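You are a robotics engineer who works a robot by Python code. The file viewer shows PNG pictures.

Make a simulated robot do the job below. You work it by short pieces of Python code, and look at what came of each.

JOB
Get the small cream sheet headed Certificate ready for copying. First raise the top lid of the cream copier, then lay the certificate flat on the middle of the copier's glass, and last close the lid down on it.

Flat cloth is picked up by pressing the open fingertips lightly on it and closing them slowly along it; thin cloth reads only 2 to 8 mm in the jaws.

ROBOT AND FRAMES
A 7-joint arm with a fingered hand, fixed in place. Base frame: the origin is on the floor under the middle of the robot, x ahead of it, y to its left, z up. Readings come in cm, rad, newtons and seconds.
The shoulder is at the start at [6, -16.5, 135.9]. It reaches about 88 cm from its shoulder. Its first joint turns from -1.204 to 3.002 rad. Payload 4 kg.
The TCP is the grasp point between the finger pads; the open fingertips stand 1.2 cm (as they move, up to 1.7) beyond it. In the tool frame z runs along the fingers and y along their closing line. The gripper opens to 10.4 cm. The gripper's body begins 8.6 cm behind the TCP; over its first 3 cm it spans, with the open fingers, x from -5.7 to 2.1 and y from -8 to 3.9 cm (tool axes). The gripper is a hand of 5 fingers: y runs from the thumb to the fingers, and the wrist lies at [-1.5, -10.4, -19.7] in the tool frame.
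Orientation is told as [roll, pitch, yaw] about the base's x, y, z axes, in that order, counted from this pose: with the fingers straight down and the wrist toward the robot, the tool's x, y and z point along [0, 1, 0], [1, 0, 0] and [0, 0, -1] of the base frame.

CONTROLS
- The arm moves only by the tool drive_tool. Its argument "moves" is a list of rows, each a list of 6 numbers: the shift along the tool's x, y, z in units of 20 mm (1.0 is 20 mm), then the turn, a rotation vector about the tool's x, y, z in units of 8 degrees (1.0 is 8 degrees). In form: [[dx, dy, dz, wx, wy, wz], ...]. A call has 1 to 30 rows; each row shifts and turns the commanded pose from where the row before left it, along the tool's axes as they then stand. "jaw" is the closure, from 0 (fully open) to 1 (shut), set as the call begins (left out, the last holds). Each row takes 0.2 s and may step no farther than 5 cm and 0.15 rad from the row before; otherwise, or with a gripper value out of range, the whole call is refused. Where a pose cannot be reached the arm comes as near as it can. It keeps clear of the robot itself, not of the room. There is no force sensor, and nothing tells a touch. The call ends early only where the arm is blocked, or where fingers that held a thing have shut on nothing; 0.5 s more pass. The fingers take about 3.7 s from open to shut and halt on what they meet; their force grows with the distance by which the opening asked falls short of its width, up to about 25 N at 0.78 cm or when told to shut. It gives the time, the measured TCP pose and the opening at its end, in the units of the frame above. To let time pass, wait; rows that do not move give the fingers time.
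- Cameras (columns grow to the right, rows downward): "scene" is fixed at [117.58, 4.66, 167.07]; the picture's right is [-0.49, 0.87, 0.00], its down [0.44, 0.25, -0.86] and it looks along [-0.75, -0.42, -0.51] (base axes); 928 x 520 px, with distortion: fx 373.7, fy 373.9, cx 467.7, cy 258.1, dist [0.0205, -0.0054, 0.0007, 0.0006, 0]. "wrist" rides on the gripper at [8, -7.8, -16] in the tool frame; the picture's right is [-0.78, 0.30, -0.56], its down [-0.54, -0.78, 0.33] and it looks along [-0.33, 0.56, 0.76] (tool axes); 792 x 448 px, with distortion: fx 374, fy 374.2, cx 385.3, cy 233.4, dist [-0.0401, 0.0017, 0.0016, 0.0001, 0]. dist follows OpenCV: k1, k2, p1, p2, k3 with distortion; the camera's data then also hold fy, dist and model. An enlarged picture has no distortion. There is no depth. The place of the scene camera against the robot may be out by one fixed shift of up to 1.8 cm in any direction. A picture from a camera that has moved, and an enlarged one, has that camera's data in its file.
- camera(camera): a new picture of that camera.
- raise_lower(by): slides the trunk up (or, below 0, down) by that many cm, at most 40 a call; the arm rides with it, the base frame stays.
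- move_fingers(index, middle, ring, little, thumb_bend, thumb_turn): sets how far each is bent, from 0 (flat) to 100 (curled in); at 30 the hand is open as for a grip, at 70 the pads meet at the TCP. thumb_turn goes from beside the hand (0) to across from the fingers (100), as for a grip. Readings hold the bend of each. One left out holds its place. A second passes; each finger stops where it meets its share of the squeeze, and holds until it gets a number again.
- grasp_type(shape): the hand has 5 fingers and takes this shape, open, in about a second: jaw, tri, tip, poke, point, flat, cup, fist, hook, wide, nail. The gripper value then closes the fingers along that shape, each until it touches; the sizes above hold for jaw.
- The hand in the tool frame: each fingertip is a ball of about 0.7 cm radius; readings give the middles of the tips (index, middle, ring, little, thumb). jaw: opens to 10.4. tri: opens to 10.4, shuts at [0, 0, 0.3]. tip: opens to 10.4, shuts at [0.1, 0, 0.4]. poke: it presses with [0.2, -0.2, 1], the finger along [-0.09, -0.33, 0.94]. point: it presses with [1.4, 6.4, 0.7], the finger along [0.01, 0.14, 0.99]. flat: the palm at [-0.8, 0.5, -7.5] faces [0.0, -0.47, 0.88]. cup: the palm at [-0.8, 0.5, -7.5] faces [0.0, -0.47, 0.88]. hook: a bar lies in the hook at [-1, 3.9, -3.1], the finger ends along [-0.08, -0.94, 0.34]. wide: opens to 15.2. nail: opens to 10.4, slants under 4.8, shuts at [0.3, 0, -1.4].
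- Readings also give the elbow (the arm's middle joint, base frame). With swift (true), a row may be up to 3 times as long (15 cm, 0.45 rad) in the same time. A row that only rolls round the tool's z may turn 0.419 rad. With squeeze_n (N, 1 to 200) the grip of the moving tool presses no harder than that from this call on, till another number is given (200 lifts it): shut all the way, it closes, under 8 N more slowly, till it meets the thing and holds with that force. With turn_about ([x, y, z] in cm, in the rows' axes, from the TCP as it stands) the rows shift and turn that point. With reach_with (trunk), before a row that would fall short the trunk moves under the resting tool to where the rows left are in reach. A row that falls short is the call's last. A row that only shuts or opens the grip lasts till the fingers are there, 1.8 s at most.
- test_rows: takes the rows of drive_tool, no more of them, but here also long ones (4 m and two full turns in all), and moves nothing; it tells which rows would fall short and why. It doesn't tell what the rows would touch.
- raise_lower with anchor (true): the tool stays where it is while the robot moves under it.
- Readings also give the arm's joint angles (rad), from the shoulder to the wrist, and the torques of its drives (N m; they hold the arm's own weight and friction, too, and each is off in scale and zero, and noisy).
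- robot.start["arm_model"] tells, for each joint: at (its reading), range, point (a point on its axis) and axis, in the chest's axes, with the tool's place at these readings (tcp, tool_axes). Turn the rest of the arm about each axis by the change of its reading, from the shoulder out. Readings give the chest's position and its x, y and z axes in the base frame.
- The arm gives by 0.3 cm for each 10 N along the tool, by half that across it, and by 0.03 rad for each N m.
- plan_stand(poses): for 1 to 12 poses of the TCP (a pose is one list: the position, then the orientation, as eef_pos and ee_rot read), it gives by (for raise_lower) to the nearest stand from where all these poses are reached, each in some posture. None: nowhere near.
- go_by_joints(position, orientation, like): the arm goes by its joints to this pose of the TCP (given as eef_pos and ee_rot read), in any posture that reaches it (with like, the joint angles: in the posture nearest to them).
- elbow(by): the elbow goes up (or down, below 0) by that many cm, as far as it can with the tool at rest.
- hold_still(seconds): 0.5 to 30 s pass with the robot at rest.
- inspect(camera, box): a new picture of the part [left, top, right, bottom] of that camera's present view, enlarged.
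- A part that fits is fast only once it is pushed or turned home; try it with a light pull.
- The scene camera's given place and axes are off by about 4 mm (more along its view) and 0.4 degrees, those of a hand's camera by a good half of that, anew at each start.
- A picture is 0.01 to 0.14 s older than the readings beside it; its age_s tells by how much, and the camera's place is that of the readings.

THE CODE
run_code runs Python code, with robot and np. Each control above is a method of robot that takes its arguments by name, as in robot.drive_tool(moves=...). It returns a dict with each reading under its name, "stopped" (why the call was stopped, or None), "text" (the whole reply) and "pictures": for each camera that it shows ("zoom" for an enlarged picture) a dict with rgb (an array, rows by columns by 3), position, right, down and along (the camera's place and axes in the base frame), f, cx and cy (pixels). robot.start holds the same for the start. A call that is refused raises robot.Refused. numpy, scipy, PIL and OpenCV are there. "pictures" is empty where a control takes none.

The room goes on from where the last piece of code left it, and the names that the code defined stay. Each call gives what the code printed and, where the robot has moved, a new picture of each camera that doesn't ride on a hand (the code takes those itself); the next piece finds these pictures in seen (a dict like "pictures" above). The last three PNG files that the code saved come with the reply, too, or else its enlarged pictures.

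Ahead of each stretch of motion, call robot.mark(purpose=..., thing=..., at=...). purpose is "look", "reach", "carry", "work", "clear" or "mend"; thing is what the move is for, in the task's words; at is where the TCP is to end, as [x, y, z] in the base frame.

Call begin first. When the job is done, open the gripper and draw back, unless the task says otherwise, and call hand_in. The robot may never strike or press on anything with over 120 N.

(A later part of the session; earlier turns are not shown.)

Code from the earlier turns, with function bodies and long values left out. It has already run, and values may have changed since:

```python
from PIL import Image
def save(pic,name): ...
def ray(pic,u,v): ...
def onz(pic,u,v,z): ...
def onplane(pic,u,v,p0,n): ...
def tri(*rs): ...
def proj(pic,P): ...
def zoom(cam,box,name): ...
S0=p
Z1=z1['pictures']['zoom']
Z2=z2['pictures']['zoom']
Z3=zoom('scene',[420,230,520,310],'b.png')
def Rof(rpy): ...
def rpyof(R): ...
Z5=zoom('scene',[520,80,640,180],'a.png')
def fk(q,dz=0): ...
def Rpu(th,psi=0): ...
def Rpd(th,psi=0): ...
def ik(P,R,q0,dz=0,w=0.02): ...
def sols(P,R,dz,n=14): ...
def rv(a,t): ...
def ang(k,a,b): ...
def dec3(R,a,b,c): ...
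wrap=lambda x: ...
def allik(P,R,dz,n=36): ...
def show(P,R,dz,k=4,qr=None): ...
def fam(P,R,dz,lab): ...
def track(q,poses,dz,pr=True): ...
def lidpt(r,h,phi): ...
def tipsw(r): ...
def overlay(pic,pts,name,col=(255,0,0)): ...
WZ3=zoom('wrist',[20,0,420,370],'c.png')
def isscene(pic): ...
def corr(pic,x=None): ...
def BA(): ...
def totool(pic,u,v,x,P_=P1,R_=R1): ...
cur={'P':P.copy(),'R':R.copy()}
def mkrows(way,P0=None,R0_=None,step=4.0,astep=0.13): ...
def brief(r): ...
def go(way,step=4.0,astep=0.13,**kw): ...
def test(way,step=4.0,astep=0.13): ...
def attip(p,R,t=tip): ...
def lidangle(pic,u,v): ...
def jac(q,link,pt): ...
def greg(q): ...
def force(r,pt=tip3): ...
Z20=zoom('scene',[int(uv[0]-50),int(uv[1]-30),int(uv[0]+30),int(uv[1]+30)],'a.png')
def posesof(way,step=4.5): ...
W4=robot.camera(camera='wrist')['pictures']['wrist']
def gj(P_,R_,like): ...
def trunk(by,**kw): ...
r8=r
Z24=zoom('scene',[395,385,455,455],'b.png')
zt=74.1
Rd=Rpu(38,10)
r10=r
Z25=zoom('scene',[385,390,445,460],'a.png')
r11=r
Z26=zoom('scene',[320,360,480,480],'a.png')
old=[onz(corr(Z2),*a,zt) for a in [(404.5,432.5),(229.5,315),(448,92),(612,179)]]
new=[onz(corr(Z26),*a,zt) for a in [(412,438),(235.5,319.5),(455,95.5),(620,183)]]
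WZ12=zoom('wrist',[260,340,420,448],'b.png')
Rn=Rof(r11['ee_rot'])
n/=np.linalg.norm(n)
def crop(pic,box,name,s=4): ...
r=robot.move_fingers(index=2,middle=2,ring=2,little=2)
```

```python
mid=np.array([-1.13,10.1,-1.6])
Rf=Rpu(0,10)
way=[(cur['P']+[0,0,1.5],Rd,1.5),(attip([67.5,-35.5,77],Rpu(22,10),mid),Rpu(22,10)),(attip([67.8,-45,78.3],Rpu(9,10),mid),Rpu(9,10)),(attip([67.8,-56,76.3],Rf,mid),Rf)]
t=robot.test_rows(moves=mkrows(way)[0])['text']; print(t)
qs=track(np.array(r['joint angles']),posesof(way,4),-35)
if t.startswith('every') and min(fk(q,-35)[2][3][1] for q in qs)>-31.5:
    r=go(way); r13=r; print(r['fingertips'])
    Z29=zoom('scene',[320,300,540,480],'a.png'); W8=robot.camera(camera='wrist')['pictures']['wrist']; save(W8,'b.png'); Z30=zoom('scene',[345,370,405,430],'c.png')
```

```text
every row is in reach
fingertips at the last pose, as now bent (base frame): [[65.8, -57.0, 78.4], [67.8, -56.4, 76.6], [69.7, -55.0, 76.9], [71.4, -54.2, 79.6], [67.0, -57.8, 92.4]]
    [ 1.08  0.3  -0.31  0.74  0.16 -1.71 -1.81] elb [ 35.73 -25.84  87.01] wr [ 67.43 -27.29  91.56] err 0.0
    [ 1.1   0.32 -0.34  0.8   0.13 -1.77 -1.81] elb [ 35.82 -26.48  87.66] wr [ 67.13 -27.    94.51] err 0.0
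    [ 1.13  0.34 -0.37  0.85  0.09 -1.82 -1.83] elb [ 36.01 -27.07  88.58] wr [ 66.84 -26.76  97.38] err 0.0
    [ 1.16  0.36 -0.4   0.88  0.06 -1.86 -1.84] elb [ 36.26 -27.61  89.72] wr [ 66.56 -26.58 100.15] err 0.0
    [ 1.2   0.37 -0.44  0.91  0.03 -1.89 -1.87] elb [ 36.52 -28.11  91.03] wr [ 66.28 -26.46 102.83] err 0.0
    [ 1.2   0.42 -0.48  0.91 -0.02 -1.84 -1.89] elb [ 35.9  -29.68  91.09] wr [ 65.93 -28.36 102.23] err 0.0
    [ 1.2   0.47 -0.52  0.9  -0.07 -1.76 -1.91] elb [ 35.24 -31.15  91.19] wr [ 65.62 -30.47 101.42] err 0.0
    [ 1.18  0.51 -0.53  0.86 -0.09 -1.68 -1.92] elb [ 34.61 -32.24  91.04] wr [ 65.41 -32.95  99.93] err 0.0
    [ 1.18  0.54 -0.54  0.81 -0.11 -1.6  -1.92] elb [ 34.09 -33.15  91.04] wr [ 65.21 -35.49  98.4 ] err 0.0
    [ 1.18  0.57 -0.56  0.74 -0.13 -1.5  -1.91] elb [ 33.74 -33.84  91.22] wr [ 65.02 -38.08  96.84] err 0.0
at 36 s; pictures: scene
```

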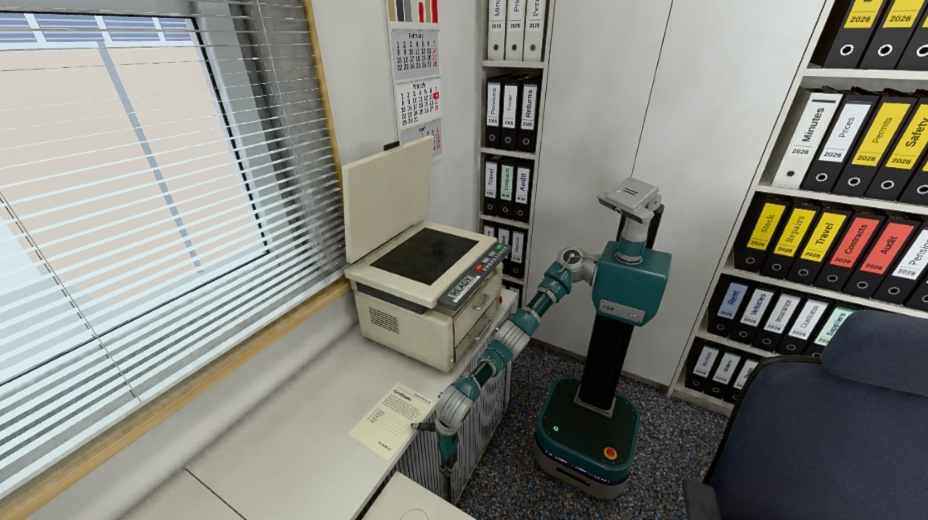

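```python
print('upper handle',tri(ray(corr(Z3),588,435),ray(corr(WZ3),492,88)),tri(ray(corr(Z3),520,510),ray(corr(WZ3),574,146)))
print('lower handle',tri(ray(corr(Z1),603,400),ray(corr(WZ3),566,169)))
print('panel corner',tri(ray(corr(Z3),368,486),ray(corr(W4),471,131)))
Rf=Rpu(-7,5)
way=[(cur['P']+[0,0,1.5],Rd,1.5),(attip([67.5,-35.5,77],Rpu(18,8),mid),Rpu(18,8)),(attip([67.8,-46,78.0],Rpu(3,6),mid),Rpu(3,6)),(attip([67.8,-56,76.3],Rf,mid),Rf)]
t=robot.test_rows(moves=mkrows(way)[0])['text']; print(t)
qs=track(np.array(r['joint angles']),posesof(way,4),-35)
if t.startswith('every') and min(fk(q,-35)[2][3][1] for q in qs)>-31.0:
    r=go(way); r13=r; print(r['fingertips'])
    Z29=zoom('scene',[320,300,540,480],'a.png'); W8=robot.camera(camera='wrist')['pictures']['wrist']; save(W8,'b.png'); Z30=zoom('scene',[345,370,405,430],'c.png')
```

```text
upper handle (array([ 21.84, -38.76,  89.03]), [1.2867998241055834, 1.2867998241055874]) (array([ 31.01, -38.28,  90.41]), [1.132795120105226, 1.1327951201052164])
lower handle (array([ 33.76, -39.7 ,  79.99]), [1.557811223277909, 1.5578112232779067])
panel corner (array([ 47.05, -38.76, 103.06]), [0.07964093825702923, 0.07964093825700896])
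every row is in reach
fingertips at the last pose, as now bent (base frame): [[65.8, -56.6, 78.5], [67.8, -56.3, 76.7], [69.8, -55.1, 76.9], [71.6, -54.1, 79.5], [66.7, -55.8, 92.5]]
    [ 1.08  0.3  -0.31  0.74  0.16 -1.71 -1.81] elb [ 35.73 -25.84  87.01] wr [ 67.43 -27.29  91.56] err 0.0
    [ 1.09  0.31 -0.35  0.81  0.12 -1.78 -1.8 ] elb [ 35.81 -26.34  87.53] wr [ 67.12 -26.5   94.41] err 0.0
    [ 1.12  0.33 -0.39  0.86  0.07 -1.83 -1.8 ] elb [ 36.01 -26.8   88.36] wr [ 66.84 -25.79  97.12] err 0.0
    [ 1.15  0.34 -0.43  0.9   0.02 -1.88 -1.81] elb [ 36.28 -27.23  89.42] wr [ 66.58 -25.17  99.69] err 0.0
    [ 1.19  0.36 -0.47  0.92 -0.03 -1.91 -1.82] elb [ 36.57 -27.64  90.65] wr [ 66.35 -24.66 102.13] err 0.0
    [ 1.19  0.39 -0.51  0.91 -0.07 -1.87 -1.83] elb [ 36.21 -28.65  90.72] wr [ 66.33 -25.98 101.35] err 0.0
    [ 1.19  0.42 -0.54  0.89 -0.11 -1.82 -1.83] elb [ 35.84 -29.59  90.82] wr [ 66.35 -27.43 100.45] err 0.0
    [ 1.19  0.45 -0.58  0.86 -0.15 -1.76 -1.82] elb [ 35.5  -30.45  90.98] wr [ 66.39 -29.02  99.46] err 0.0
    [ 1.19  0.48 -0.6   0.82 -0.18 -1.69 -1.81] elb [ 35.08 -31.25  90.88] wr [ 66.38 -31.13  97.83] err 0.0
    [ 1.19  0.5  -0.62  0.76 -0.21 -1.61 -1.8 ] elb [ 34.78 -31.86  90.93] wr [ 66.38 -33.31  96.17] err 0.0
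    [ 1.19  0.51 -0.64  0.68 -0.24 -1.52 -1.77] elb [ 34.67 -32.23  91.17] wr [ 66.38 -35.55  94.47] err 0.0
at 36 s; pictures: scene
```

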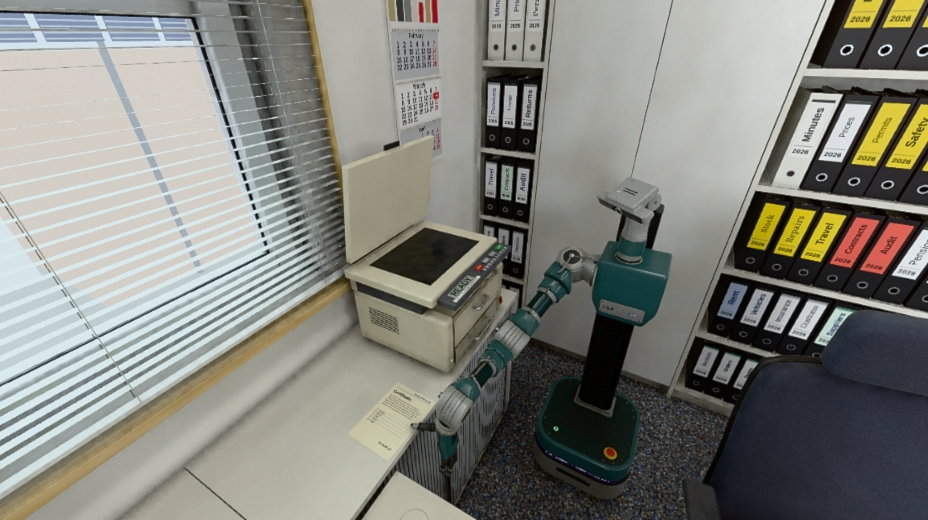

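```python
Pf=attip([67.8,-56,77.0],Rf,mid)
cands=[x for x in allik(Pf,Rf,-35,144) if x[0][5]<0 and x[0][0]>0.3]
c_=min(cands,key=lambda x:abs(x[0][2]-0.15)); print(c_); qf=c_[0]
w2=[way[0],(attip([67.5,-36,78.0],Rpu(16,8),mid),Rpu(16,8))]
qv=track(np.array(r['joint angles']),posesof(w2,4),-35,pr=False)[-1]; print(qv)
ok=True
for t_ in np.linspace(0,1,7):
    p_,r_,pts=fk(qv+(qf-qv)*t_,-35); print(p_+r_@mid,pts[3]); ok&=(p_+r_@mid)[2]>75.8
if ok:
    r=go(w2); print(r['fingertips'])
    if not r['stopped']:
        r=gj(Pf,Rf,qf); r13=r; print(r['fingertips'])
    Z29=zoom('scene',[320,300,540,480],'a.png'); W8=robot.camera(camera='wrist')['pictures']['wrist']; save(W8,'b.png'); Z30=zoom('scene',[345,370,405,430],'c.png')
```

```text
(array([ 1.13,  0.27,  0.16,  0.68, -0.98, -1.37, -2.01]), array([ 36.51, -25.81,  88.79]), np.float64(0.6370924347988822))
[ 1.2   0.36 -0.49  0.93 -0.04 -1.92 -1.83]
[ 67.5 -36.   78. ] [ 36.62 -27.75  90.93]
[ 68.78 -39.61  78.44] [ 36.64 -27.41  90.63]
[ 69.42 -43.29  78.67] [ 36.65 -27.08  90.3 ]
[ 69.51 -46.89  78.64] [ 36.64 -26.76  89.96]
[ 69.17 -50.27  78.35] [ 36.61 -26.44  89.59]
[ 68.55 -53.33  77.8 ] [ 36.57 -26.12  89.2 ]
[ 67.8  -55.98  77.  ] [ 36.51 -25.8   88.79]
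stopped None | t 37.3 pos [66.76, -40.28, 87.5] rot [-0.004, 1.286, 1.705] gap 13.31 bend [3.0, 2.0, 3.0, 0.0, 32.0, 100.0]
  q [1.197, 0.374, -0.496, 0.976, -0.03, -1.946, -1.82] tau [17.89, 3.02, 4.16, 4.29, -0.39, 0.22, -0.11] elbow [36.23, -28.07, 90.57] chest [0.24, -0.26, 100.93]
  tips [array([ 65.01, -35.7 ,  79.15]), array([ 67.26, -35.64,  78.16]), array([ 69.39, -35.04,  79.03]), array([ 71.13, -33.84,  81.18]), array([ 67.05, -42.12,  92.39])]
  rows 6 err [-0.22  0.16  0.23] [ 0.32 -0.02 -0.09]
[[1.11, 9.36, -2.24], [-1.12, 10.24, -1.72], [-3.32, 9.49, -2.25], [-5.21, 7.7, -3.77], [-0.04, -5.22, 0.41]]
stopped None | t 39.2 pos [66.69, -56.49, 87.19] rot [-3.119, 1.45, -1.461] gap 13.31 bend [2.0, 2.0, 3.0, 2.0, 32.0, 100.0]
  q [1.119, 0.274, 0.134, 0.723, -0.953, -1.391, -2.016] tau [17.58, 5.77, -0.65, 6.86, -0.53, 0.41, -0.18] elbow [36.2, -25.78, 88.18] chest [0.25, -0.29, 100.88]
  tips [array([ 65.51, -55.49,  77.63]), array([ 67.79, -55.92,  76.82]), array([ 69.93, -55.11,  77.51]), array([ 71.67, -53.43,  79.36]), array([ 66.7 , -56.27,  92.42])]
[[1.11, 9.36, -2.24], [-1.12, 10.24, -1.72], [-3.32, 9.49, -2.25], [-5.21, 7.47, -3.54], [-0.04, -5.22, 0.41]]
at 39 s; pictures: scene, a.png, b.png, c.png
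```

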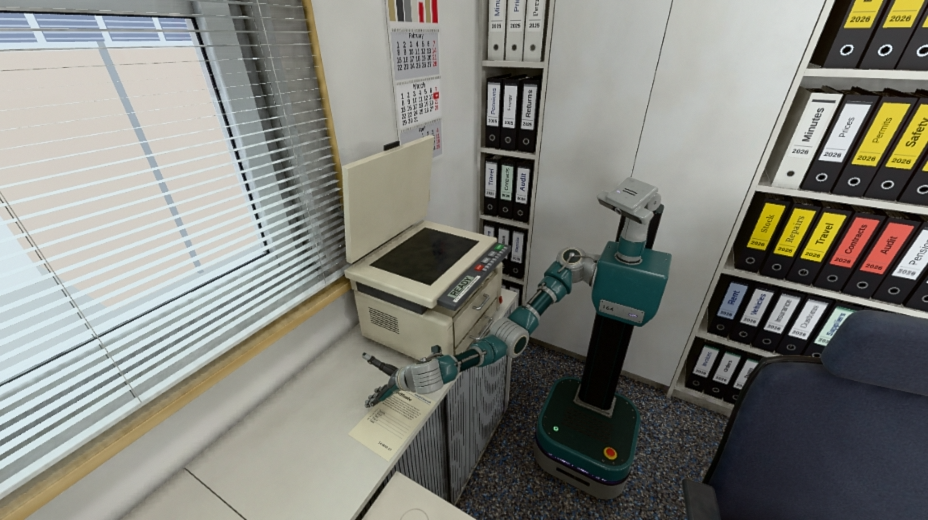

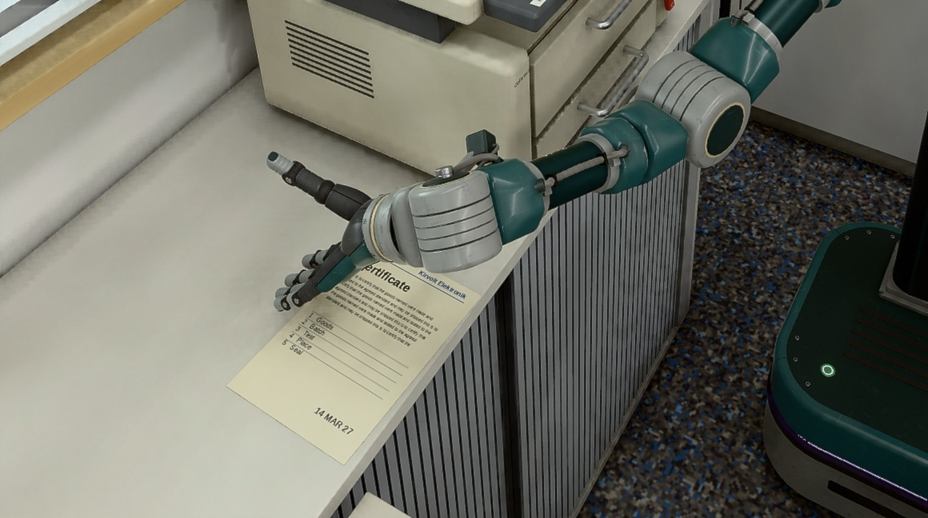

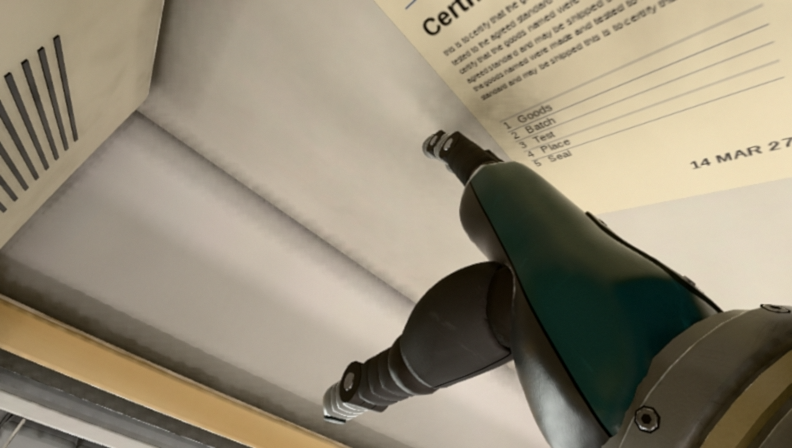

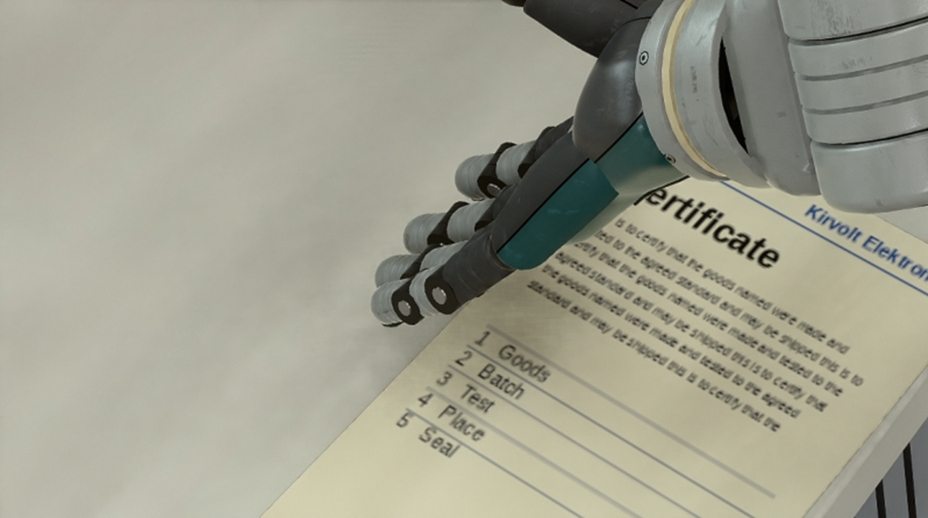

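```python
mid=np.array(r['fingertips'][1]); F0=force(r,mid)[0]
r=go([(attip([68.05,-55.6,75.3],Rf,mid),Rf,1.0),(attip([68.05,-55.5,74.55],Rf,mid),Rf,0.4)]); r14=r
print(force(r,mid)[0]-F0,r['fingertips'])
Z30=zoom('scene',[345,370,405,430],'a.png'); WZ14=zoom('wrist',[380,70,540,210],'b.png')
```

```text
stopped None | t 40.5 pos [66.97, -56.24, 85.0] rot [-3.12, 1.452, -1.464] gap 13.31 bend [2.0, 3.0, 3.0, 2.0, 32.0, 100.0]
  q [1.108, 0.271, 0.127, 0.675, -0.955, -1.367, -1.965] tau [16.68, 5.49, 0.85, 5.42, -0.27, 0.22, -0.18] elbow [36.36, -25.65, 87.99] chest [0.21, -0.25, 100.89]
  tips [array([ 65.79, -55.22,  75.44]), array([ 68.05, -55.84,  74.7 ]), array([ 70.21, -54.85,  75.32]), array([ 71.96, -53.17,  77.18]), array([ 66.98, -56.03,  90.23])]
  rows 4 err [-0.   -0.18  0.08] [ 0.21 -0.13 -0.11]
[ 0.09 -0.42 -2.48] [[1.11, 9.36, -2.24], [-1.08, 10.19, -1.53], [-3.32, 9.49, -2.25], [-5.21, 7.47, -3.54], [-0.04, -5.22, 0.41]]
at 41 s; pictures: scene, a.png, b.png
```

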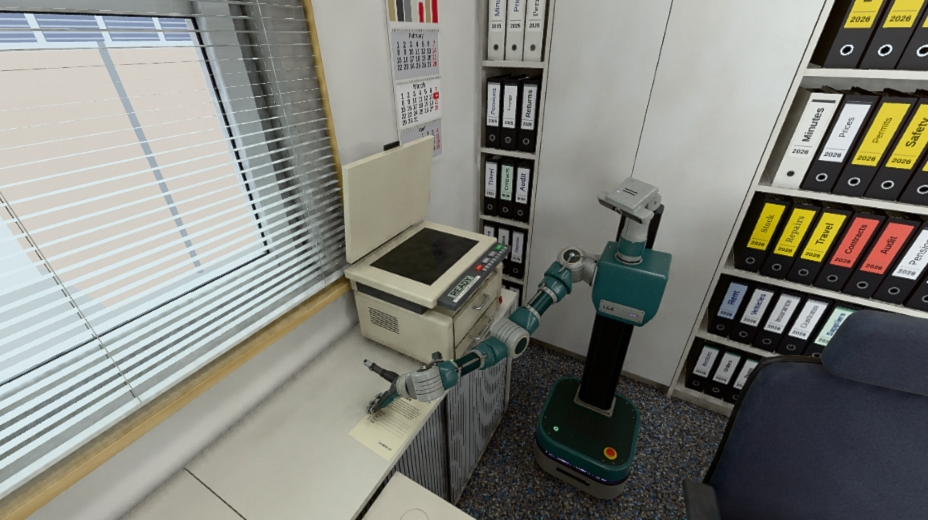

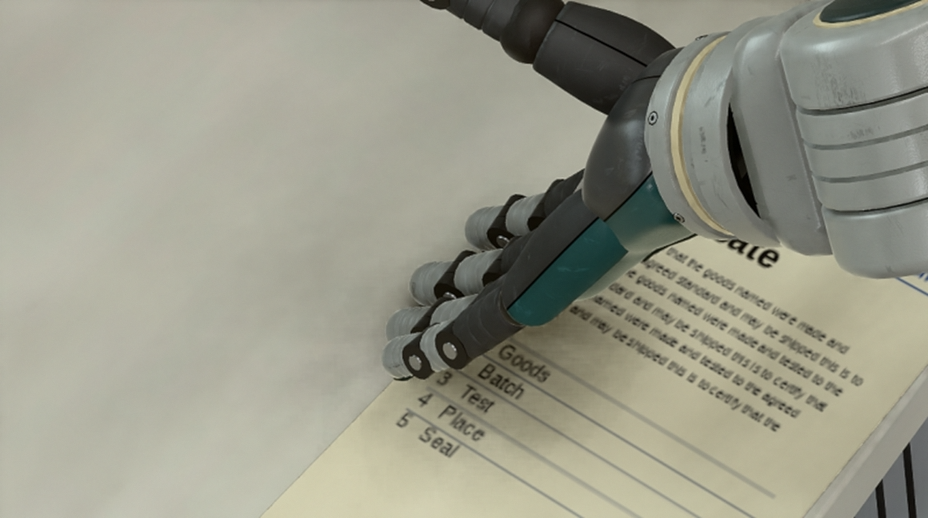

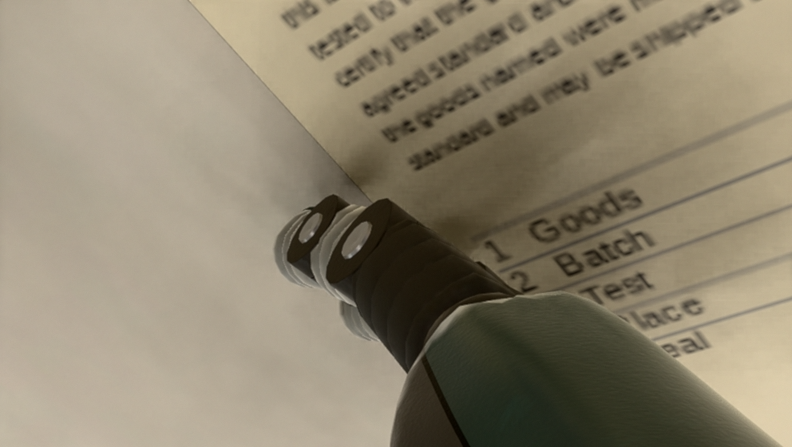

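```python
pw=attip([68.15,-50.8,74.45],Rf,mid)
robot.mark(purpose='work',thing='small cream sheet headed Certificate',at=[round(float(x),1) for x in pw])
r=go([(pw,Rf)],step=0.6); r15=r
print(force(r,mid)[0]-F0,r['fingertips'])
Z31=zoom('scene',[320,360,480,480],'a.png'); W9=robot.camera(camera='wrist')['pictures']['wrist']; save(W9,'b.png')
```

```text
stopped None | t 42.6 pos [66.99, -51.43, 84.94] rot [-3.135, 1.446, -1.478] gap 13.31 bend [2.0, 3.0, 3.0, 2.0, 32.0, 100.0]
  q [1.052, 0.199, 0.101, 0.789, -0.972, -1.456, -1.965] tau [16.62, 3.85, 0.55, 5.18, -0.2, 0.13, -0.09] elbow [35.65, -23.73, 86.17] chest [0.21, -0.24, 100.89]
  tips [array([ 65.8 , -50.47,  75.37]), array([ 68.07, -51.52,  75.01]), array([ 70.22, -50.1 ,  75.25]), array([ 71.96, -48.41,  77.09]), array([ 67.  , -51.18,  90.17])]
  rows 8 err [-0.08 -0.07  0.12] [-0.15 -0.06 -0.06]
[-0.08  1.39 -2.2 ] [[1.11, 9.36, -2.24], [-1.06, 9.88, -1.06], [-3.32, 9.49, -2.25], [-5.21, 7.47, -3.54], [-0.04, -5.22, 0.41]]
at 43 s; pictures: scene, a.png, b.png
```

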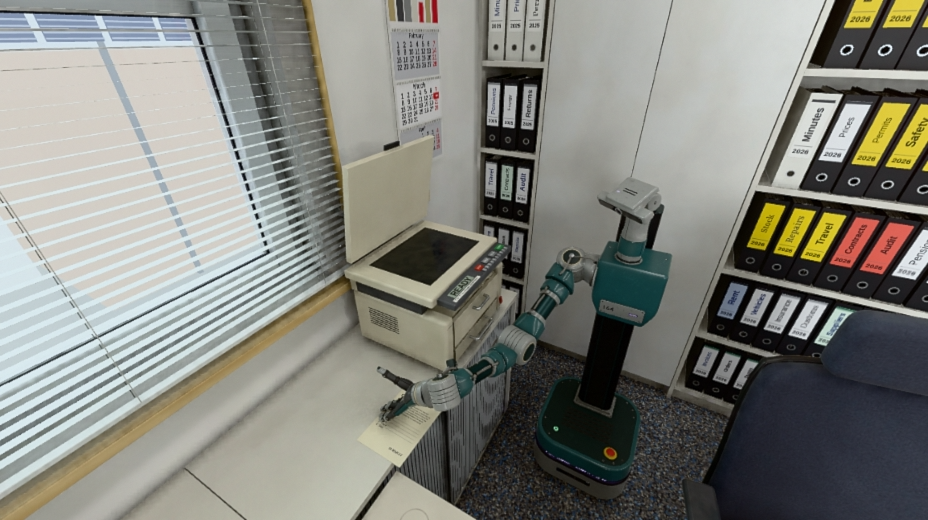

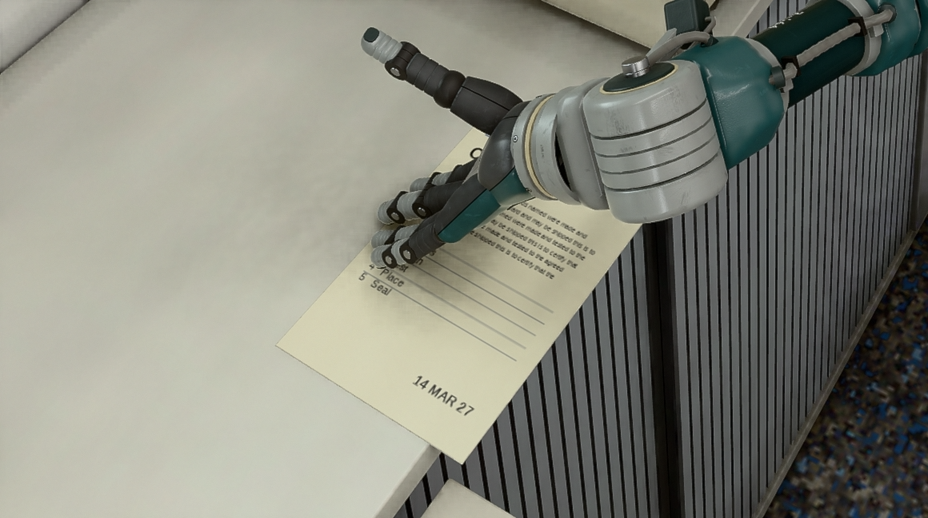

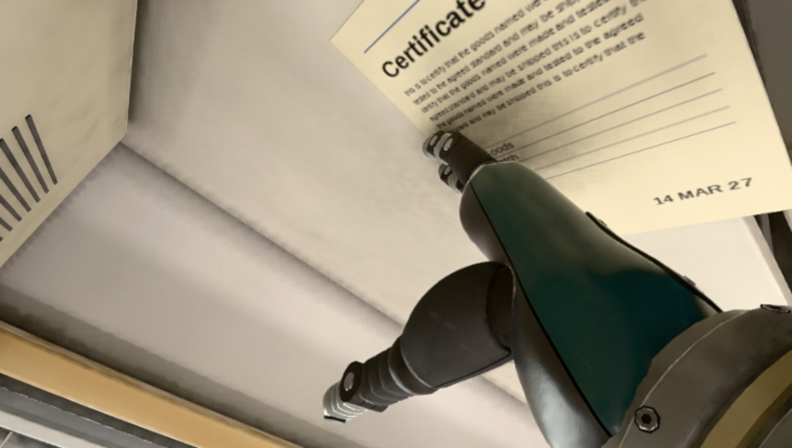

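```python
zt=74.05
BR=onz(corr(Z31),461.5,464.5,zt); BL=onz(corr(Z31),276,345,zt); TL=onz(corr(W9),331,39,zt); E=onz(corr(Z31),642,224,zt)
print(BR,BL,TL,E)
print('yaw',np.degrees(np.arctan2(*(BL-TL)[1::-1])),np.degrees(np.arctan2(*(BR-E)[1::-1])),'centre',(BR+TL)/2)
Z32=zoom('scene',[360,385,420,445],'a.png'); WZ15=zoom('wrist',[380,70,540,210],'b.png')
```

```text
[ 78.76 -36.73  74.05] [ 78.4  -51.48  74.05] [ 57.54 -50.92  74.05] [ 59.99 -36.35  74.05]
yaw -1.5304180585253853 -1.1793743051384582 centre [ 68.15 -43.83  74.05]
at 43 s; pictures: a.png, b.png
```

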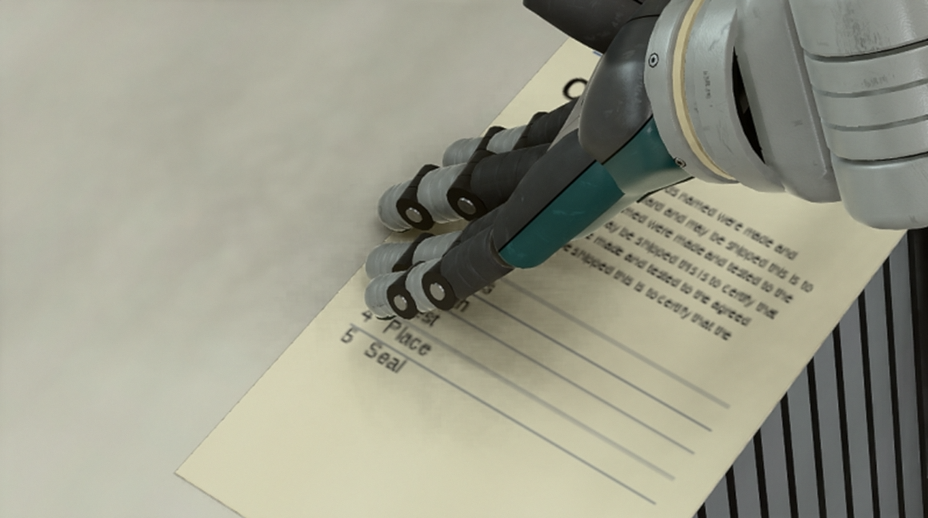

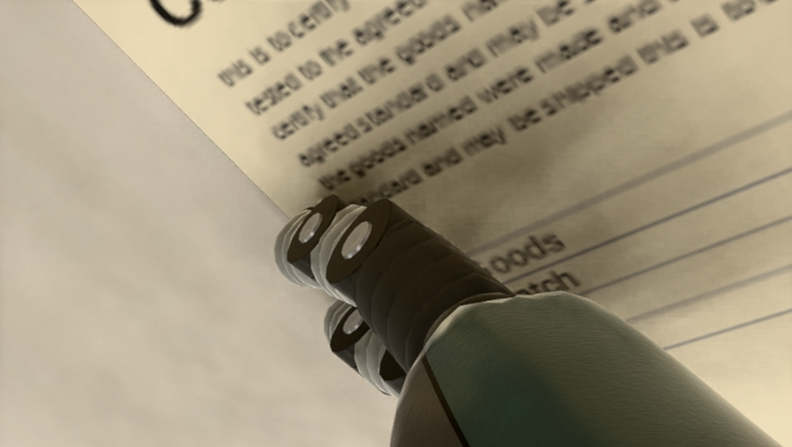

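```python
Rp=Rpu(7,5)
way=[(cur['P']+[0,-0.2,1.8],Rf,1.0),(np.array([67.3,-46,87.5]),Rpu(-5,5),2.0),(np.array([67.7,-37,85.5]),Rpu(0,5),2.2),(np.array([67.85,-33.8,81]),Rpu(4,5),1.8),(np.array([67.9,-33.9,74.2]),Rp,1.2)]
t=robot.test_rows(moves=mkrows(way)[0])['text']; print(t)
if t.startswith('every'):
    robot.mark(purpose='reach',thing='small cream sheet headed Certificate',at=[68.15,-37.4,74.05])
    r=go(way,jaw=0.8,squeeze_n=15); r16=r; print(r['fingertips'])
    Z33=zoom('scene',[320,360,480,480],'a.png'); W10=robot.camera(camera='wrist')['pictures']['wrist']; save(W10,'b.png'); Z34=zoom('scene',[405,405,465,460],'c.png')
```

```text
every row is in reach
fingertips at the last pose, as now bent (base frame): [[66.5, -30.7, 65.1], [68.8, -31.6, 64.5], [70.9, -30.3, 65.0], [72.7, -29.1, 67.2], [68.0, -35.0, 79.3]]
stopped None | t 47.0 pos [67.98, -34.04, 73.97] rot [0.001, 1.449, 1.654] gap 2.11 bend [62.0, 62.0, 62.0, 61.0, 62.0, 100.0]
  q [1.002, -0.017, 0.009, 0.721, -0.82, -1.62, -1.73] tau [17.63, 1.54, 0.14, 6.92, -0.48, 0.1, -0.22] elbow [35.59, -15.92, 84.24] chest [0.45, -0.19, 100.9]
  tips [array([ 67.4 , -34.31,  72.24]), array([ 69.11, -34.07,  72.18]), array([ 70.8 , -33.52,  72.11]), array([ 72.14, -32.26,  72.02]), array([ 67.94, -34.62,  75.71])]
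  rows 20 err [ 0.08 -0.14 -0.23] [-0.02  0.01 -0.29]
[[0.6, 1.69, 0.43], [-1.12, 1.76, 0.34], [-2.85, 1.88, -0.06], [-4.29, 2.11, -1.18], [0.09, -1.8, 0.36]]
at 47 s; pictures: scene, a.png, b.png, c.png
```

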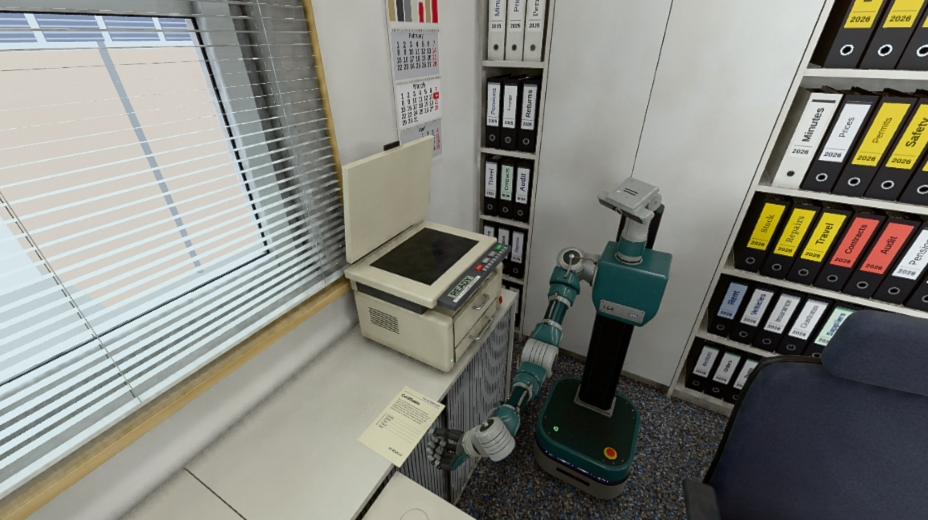

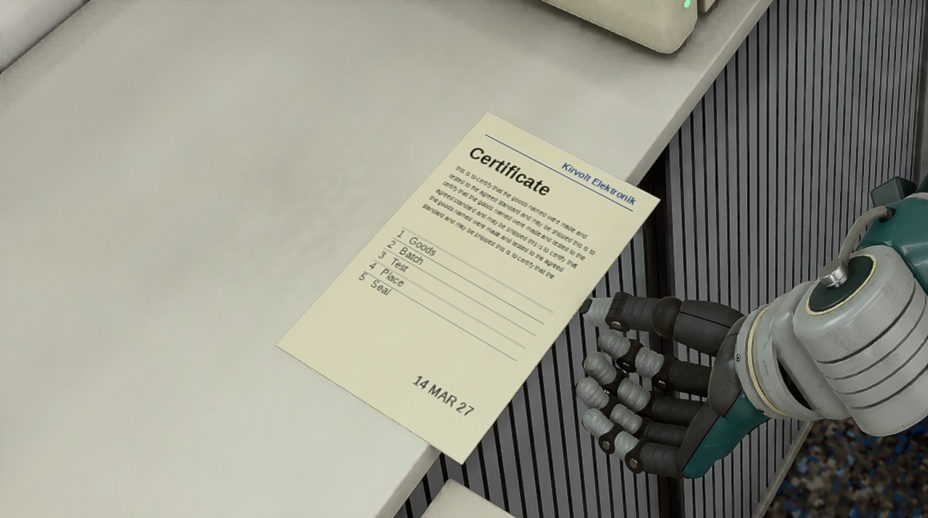

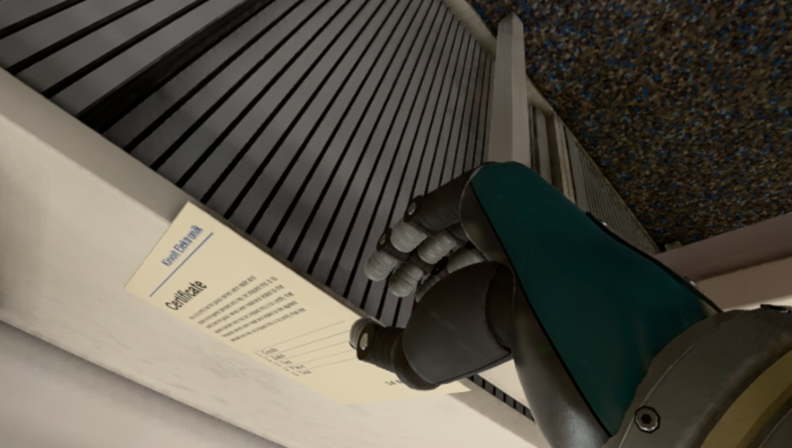

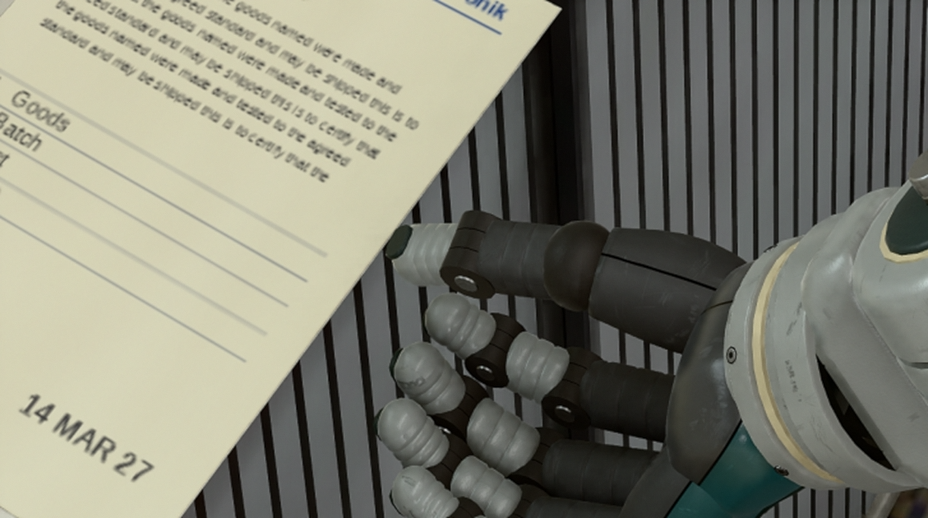

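```python
r=go([(np.array([68.1,-37.35,74.22]),Rp)],step=0.9)
if abs(r['eef_pos'][2]-74.05)<0.25 and not r['stopped']:
    r=robot.drive_tool(moves=[[0]*6]*2,jaw=1.0,squeeze_n=15); brief(r); print(r['fingertips'])
r17=r
Z35=zoom('scene',[320,360,480,480],'a.png'); WZ16=zoom('wrist',[290,210,490,400],'b.png'); Z36=zoom('scene',[395,400,455,455],'c.png')
```

```text
stopped None | t 48.2 pos [68.2, -37.42, 74.28] rot [0.004, 1.447, 1.658] gap 2.11 bend [62.0, 62.0, 62.0, 61.0, 62.0, 100.0]
  q [1.021, 0.031, 0.023, 0.689, -0.799, -1.58, -1.754] tau [18.26, 2.77, 0.09, 6.92, -0.48, 0.18, -0.2] elbow [36.01, -17.57, 84.61] chest [0.45, -0.22, 100.9]
  tips [array([ 67.62, -37.69,  72.55]), array([ 69.33, -37.45,  72.49]), array([ 71.01, -36.89,  72.42]), array([ 72.36, -35.64,  72.33]), array([ 68.16, -38.  ,  76.02])]
  rows 4 err [ 0.1  -0.07  0.06] [ 0.09  0.04 -0.23]
stopped None | t 50.1 pos [68.23, -37.39, 74.35] rot [0.002, 1.448, 1.658] gap 0.0 bend [70.0, 70.0, 71.0, 72.0, 70.0, 100.0]
  q [1.021, 0.031, 0.023, 0.691, -0.799, -1.58, -1.756] tau [17.76, 1.9, 0.21, 6.19, -0.37, 0.09, -0.09] elbow [36.01, -17.57, 84.61] chest [0.43, -0.2, 100.9]
  tips [array([ 67.83, -37.77,  73.6 ]), array([ 69.31, -37.6 ,  73.87]), array([ 71.  , -37.22,  74.13]), array([ 72.42, -35.65,  74.29]), array([ 68.21, -37.73,  74.68])]
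[[0.43, 0.7, 0.43], [-1.06, 0.44, 0.36], [-2.77, 0.21, 0.09], [-4.32, 0.23, -1.36], [0.05, -0.37, 0.29]]
at 50 s; pictures: scene, a.png, b.png, c.png
```

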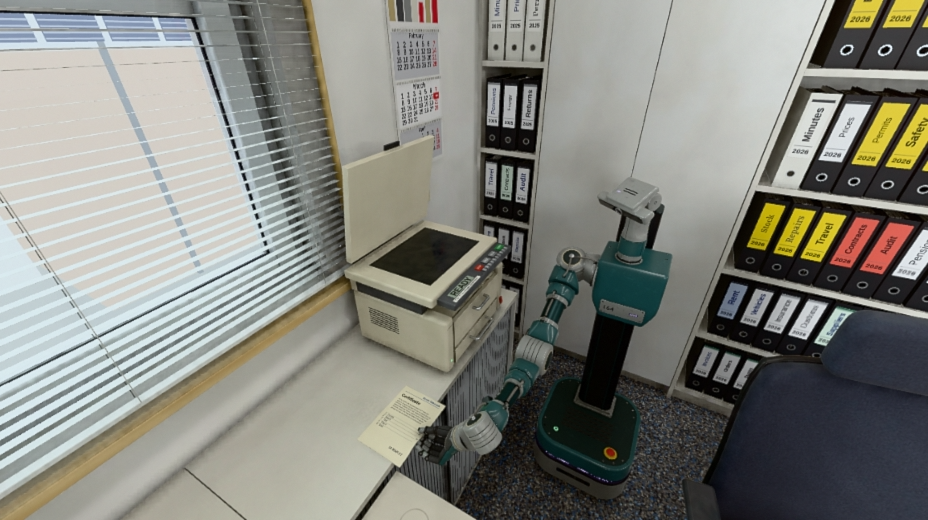

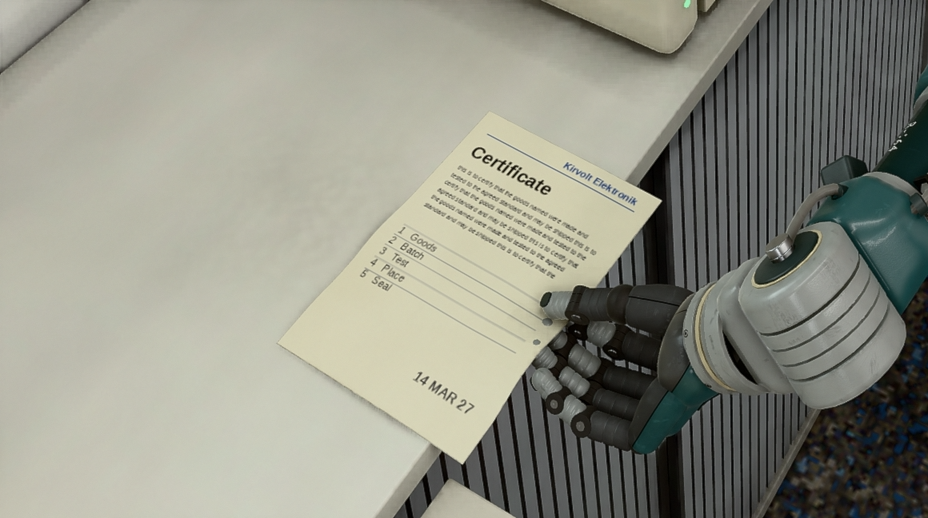

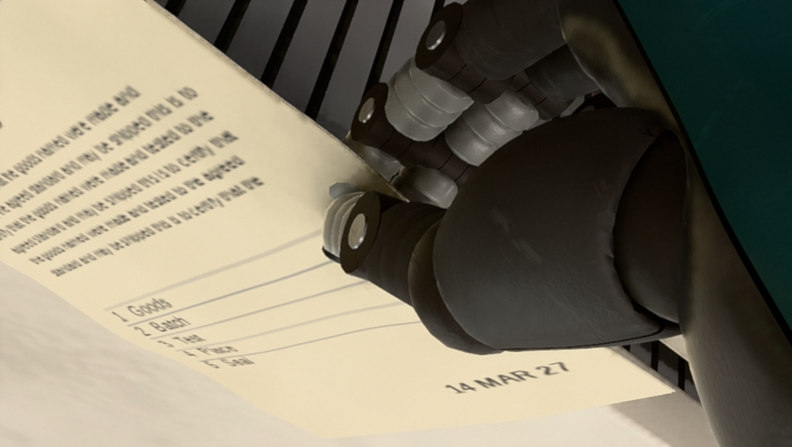

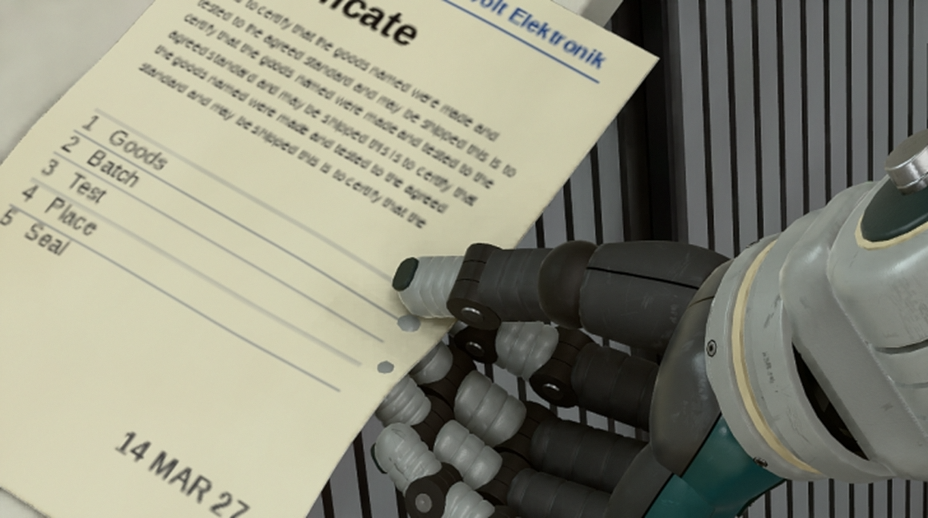

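```python
robot.mark(purpose='carry',thing='small cream sheet headed Certificate',at=[27.5,-55.0,107.5])
r=go([(cur['P']+[0,0,2],Rp,0.7),(cur['P']+[0,0,7],Rp,1.25)]); r18=r; print(r['fingertips'])
Z37=zoom('scene',[320,345,480,475],'a.png'); W11=robot.camera(camera='wrist')['pictures']['wrist']; save(W11,'b.png'); Z38=zoom('scene',[390,385,455,445],'c.png')
```

```text
stopped None | t 52.0 pos [68.08, -37.27, 80.99] rot [0.001, 1.446, 1.656] gap 0.0 bend [70.0, 71.0, 71.0, 72.0, 70.0, 100.0]
  q [1.063, 0.035, 0.01, 0.824, -0.798, -1.705, -1.876] tau [18.61, 3.05, 0.16, 6.16, -0.56, 0.26, -0.22] elbow [36.36, -17.71, 86.05] chest [0.45, -0.21, 100.9]
  tips [array([ 67.68, -37.64,  80.24]), array([ 69.21, -37.5 ,  80.49]), array([ 70.66, -37.06,  80.87]), array([ 72.27, -35.53,  80.93]), array([ 68.07, -37.65,  81.35])]
  rows 7 err [-0.02  0.08 -0.23] [ 0.15  0.02 -0.18]
[[0.43, 0.7, 0.43], [-1.11, 0.46, 0.38], [-2.59, 0.12, 0.02], [-4.32, 0.23, -1.36], [0.04, -0.4, 0.33]]
at 52 s; pictures: scene, a.png, b.png, c.png
```

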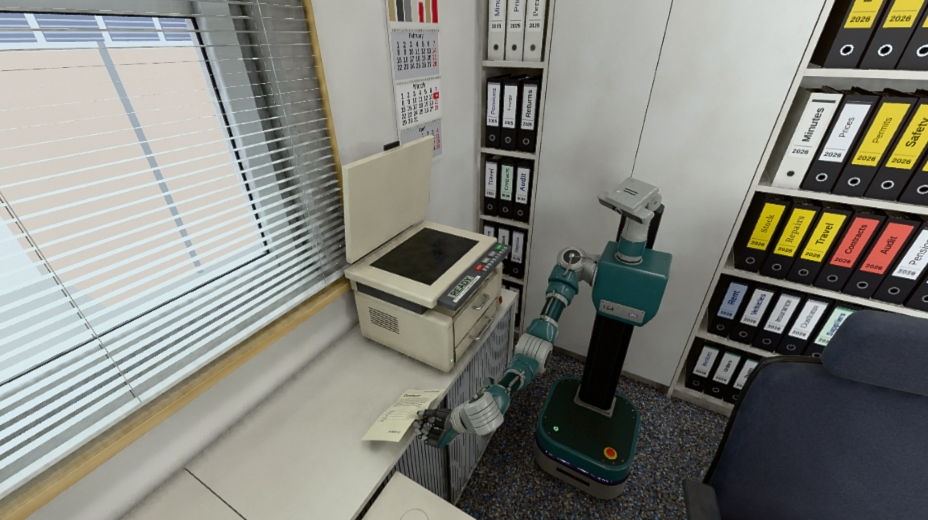

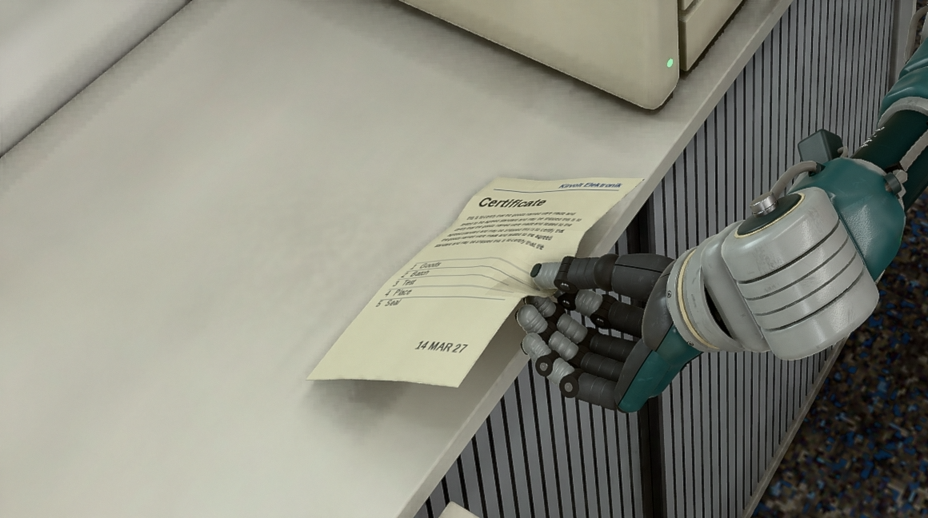

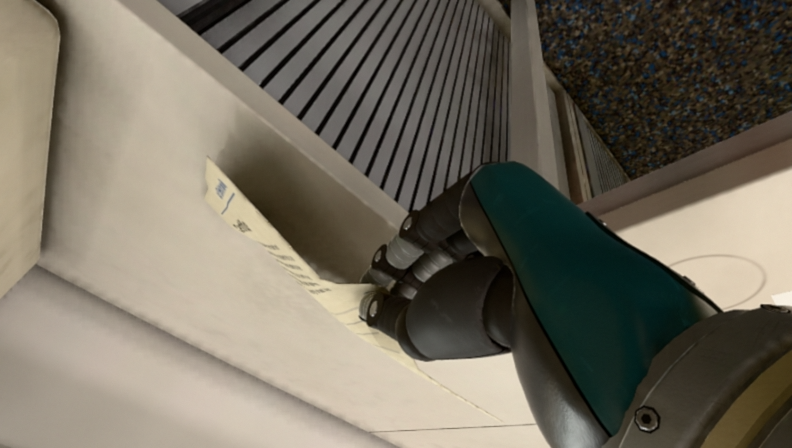

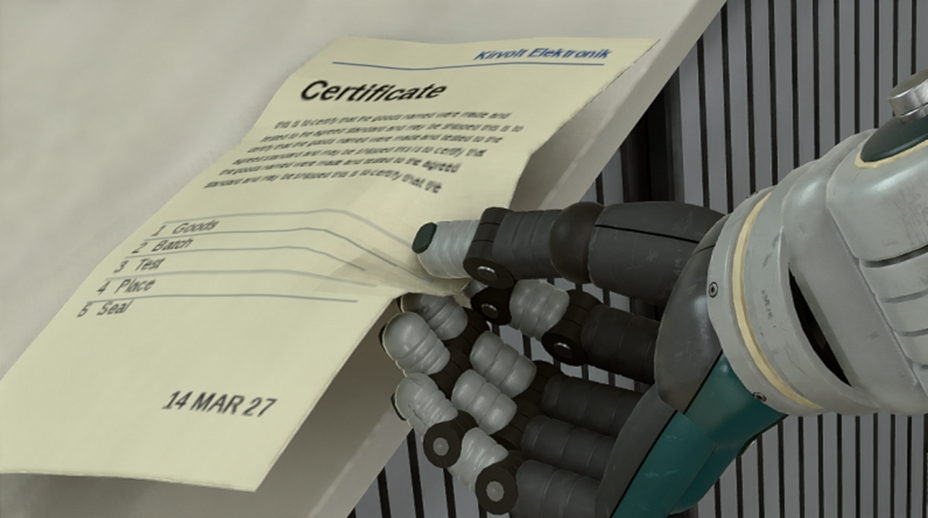

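```python
r=trunk(40); r19=r; print(r['fingertips'])
uv=proj(corr(S0),np.array(r['eef_pos'])); print(uv)
Z39=zoom('scene',[int(uv[0]-100),int(uv[1]-50),int(uv[0]+60),int(uv[1]+80)],'a.png'); W12=robot.camera(camera='wrist')['pictures']['wrist']; save(W12,'b.png')
```

```text
stopped None | t 57.5 pos [68.01, -37.39, 121.01] rot [0.004, 1.446, 1.658] gap 0.0 bend [70.0, 71.0, 72.0, 72.0, 70.0, 100.0]
  q [1.058, 0.028, 0.028, 0.834, -0.815, -1.703, -1.887] tau [18.49, 1.36, 0.02, 6.85, -0.55, 0.15, -0.21] elbow [36.36, -17.44, 125.79] chest [0.55, -0.34, 140.87]
  tips [array([ 67.36, -37.76, 120.23]), array([ 69.2 , -37.64, 120.52]), array([ 70.86, -37.16, 121.03]), array([ 72.2 , -35.66, 120.95]), array([ 68.07, -37.57, 121.35])]
  err [-0.09 -0.04 -0.21]
[[0.68, 0.74, 0.41], [-1.17, 0.44, 0.41], [-2.86, -0.02, 0.01], [-4.32, 0.23, -1.36], [-0.04, -0.36, 0.14]]
[407.92 293.22]
at 58 s; pictures: scene, a.png, b.png
```

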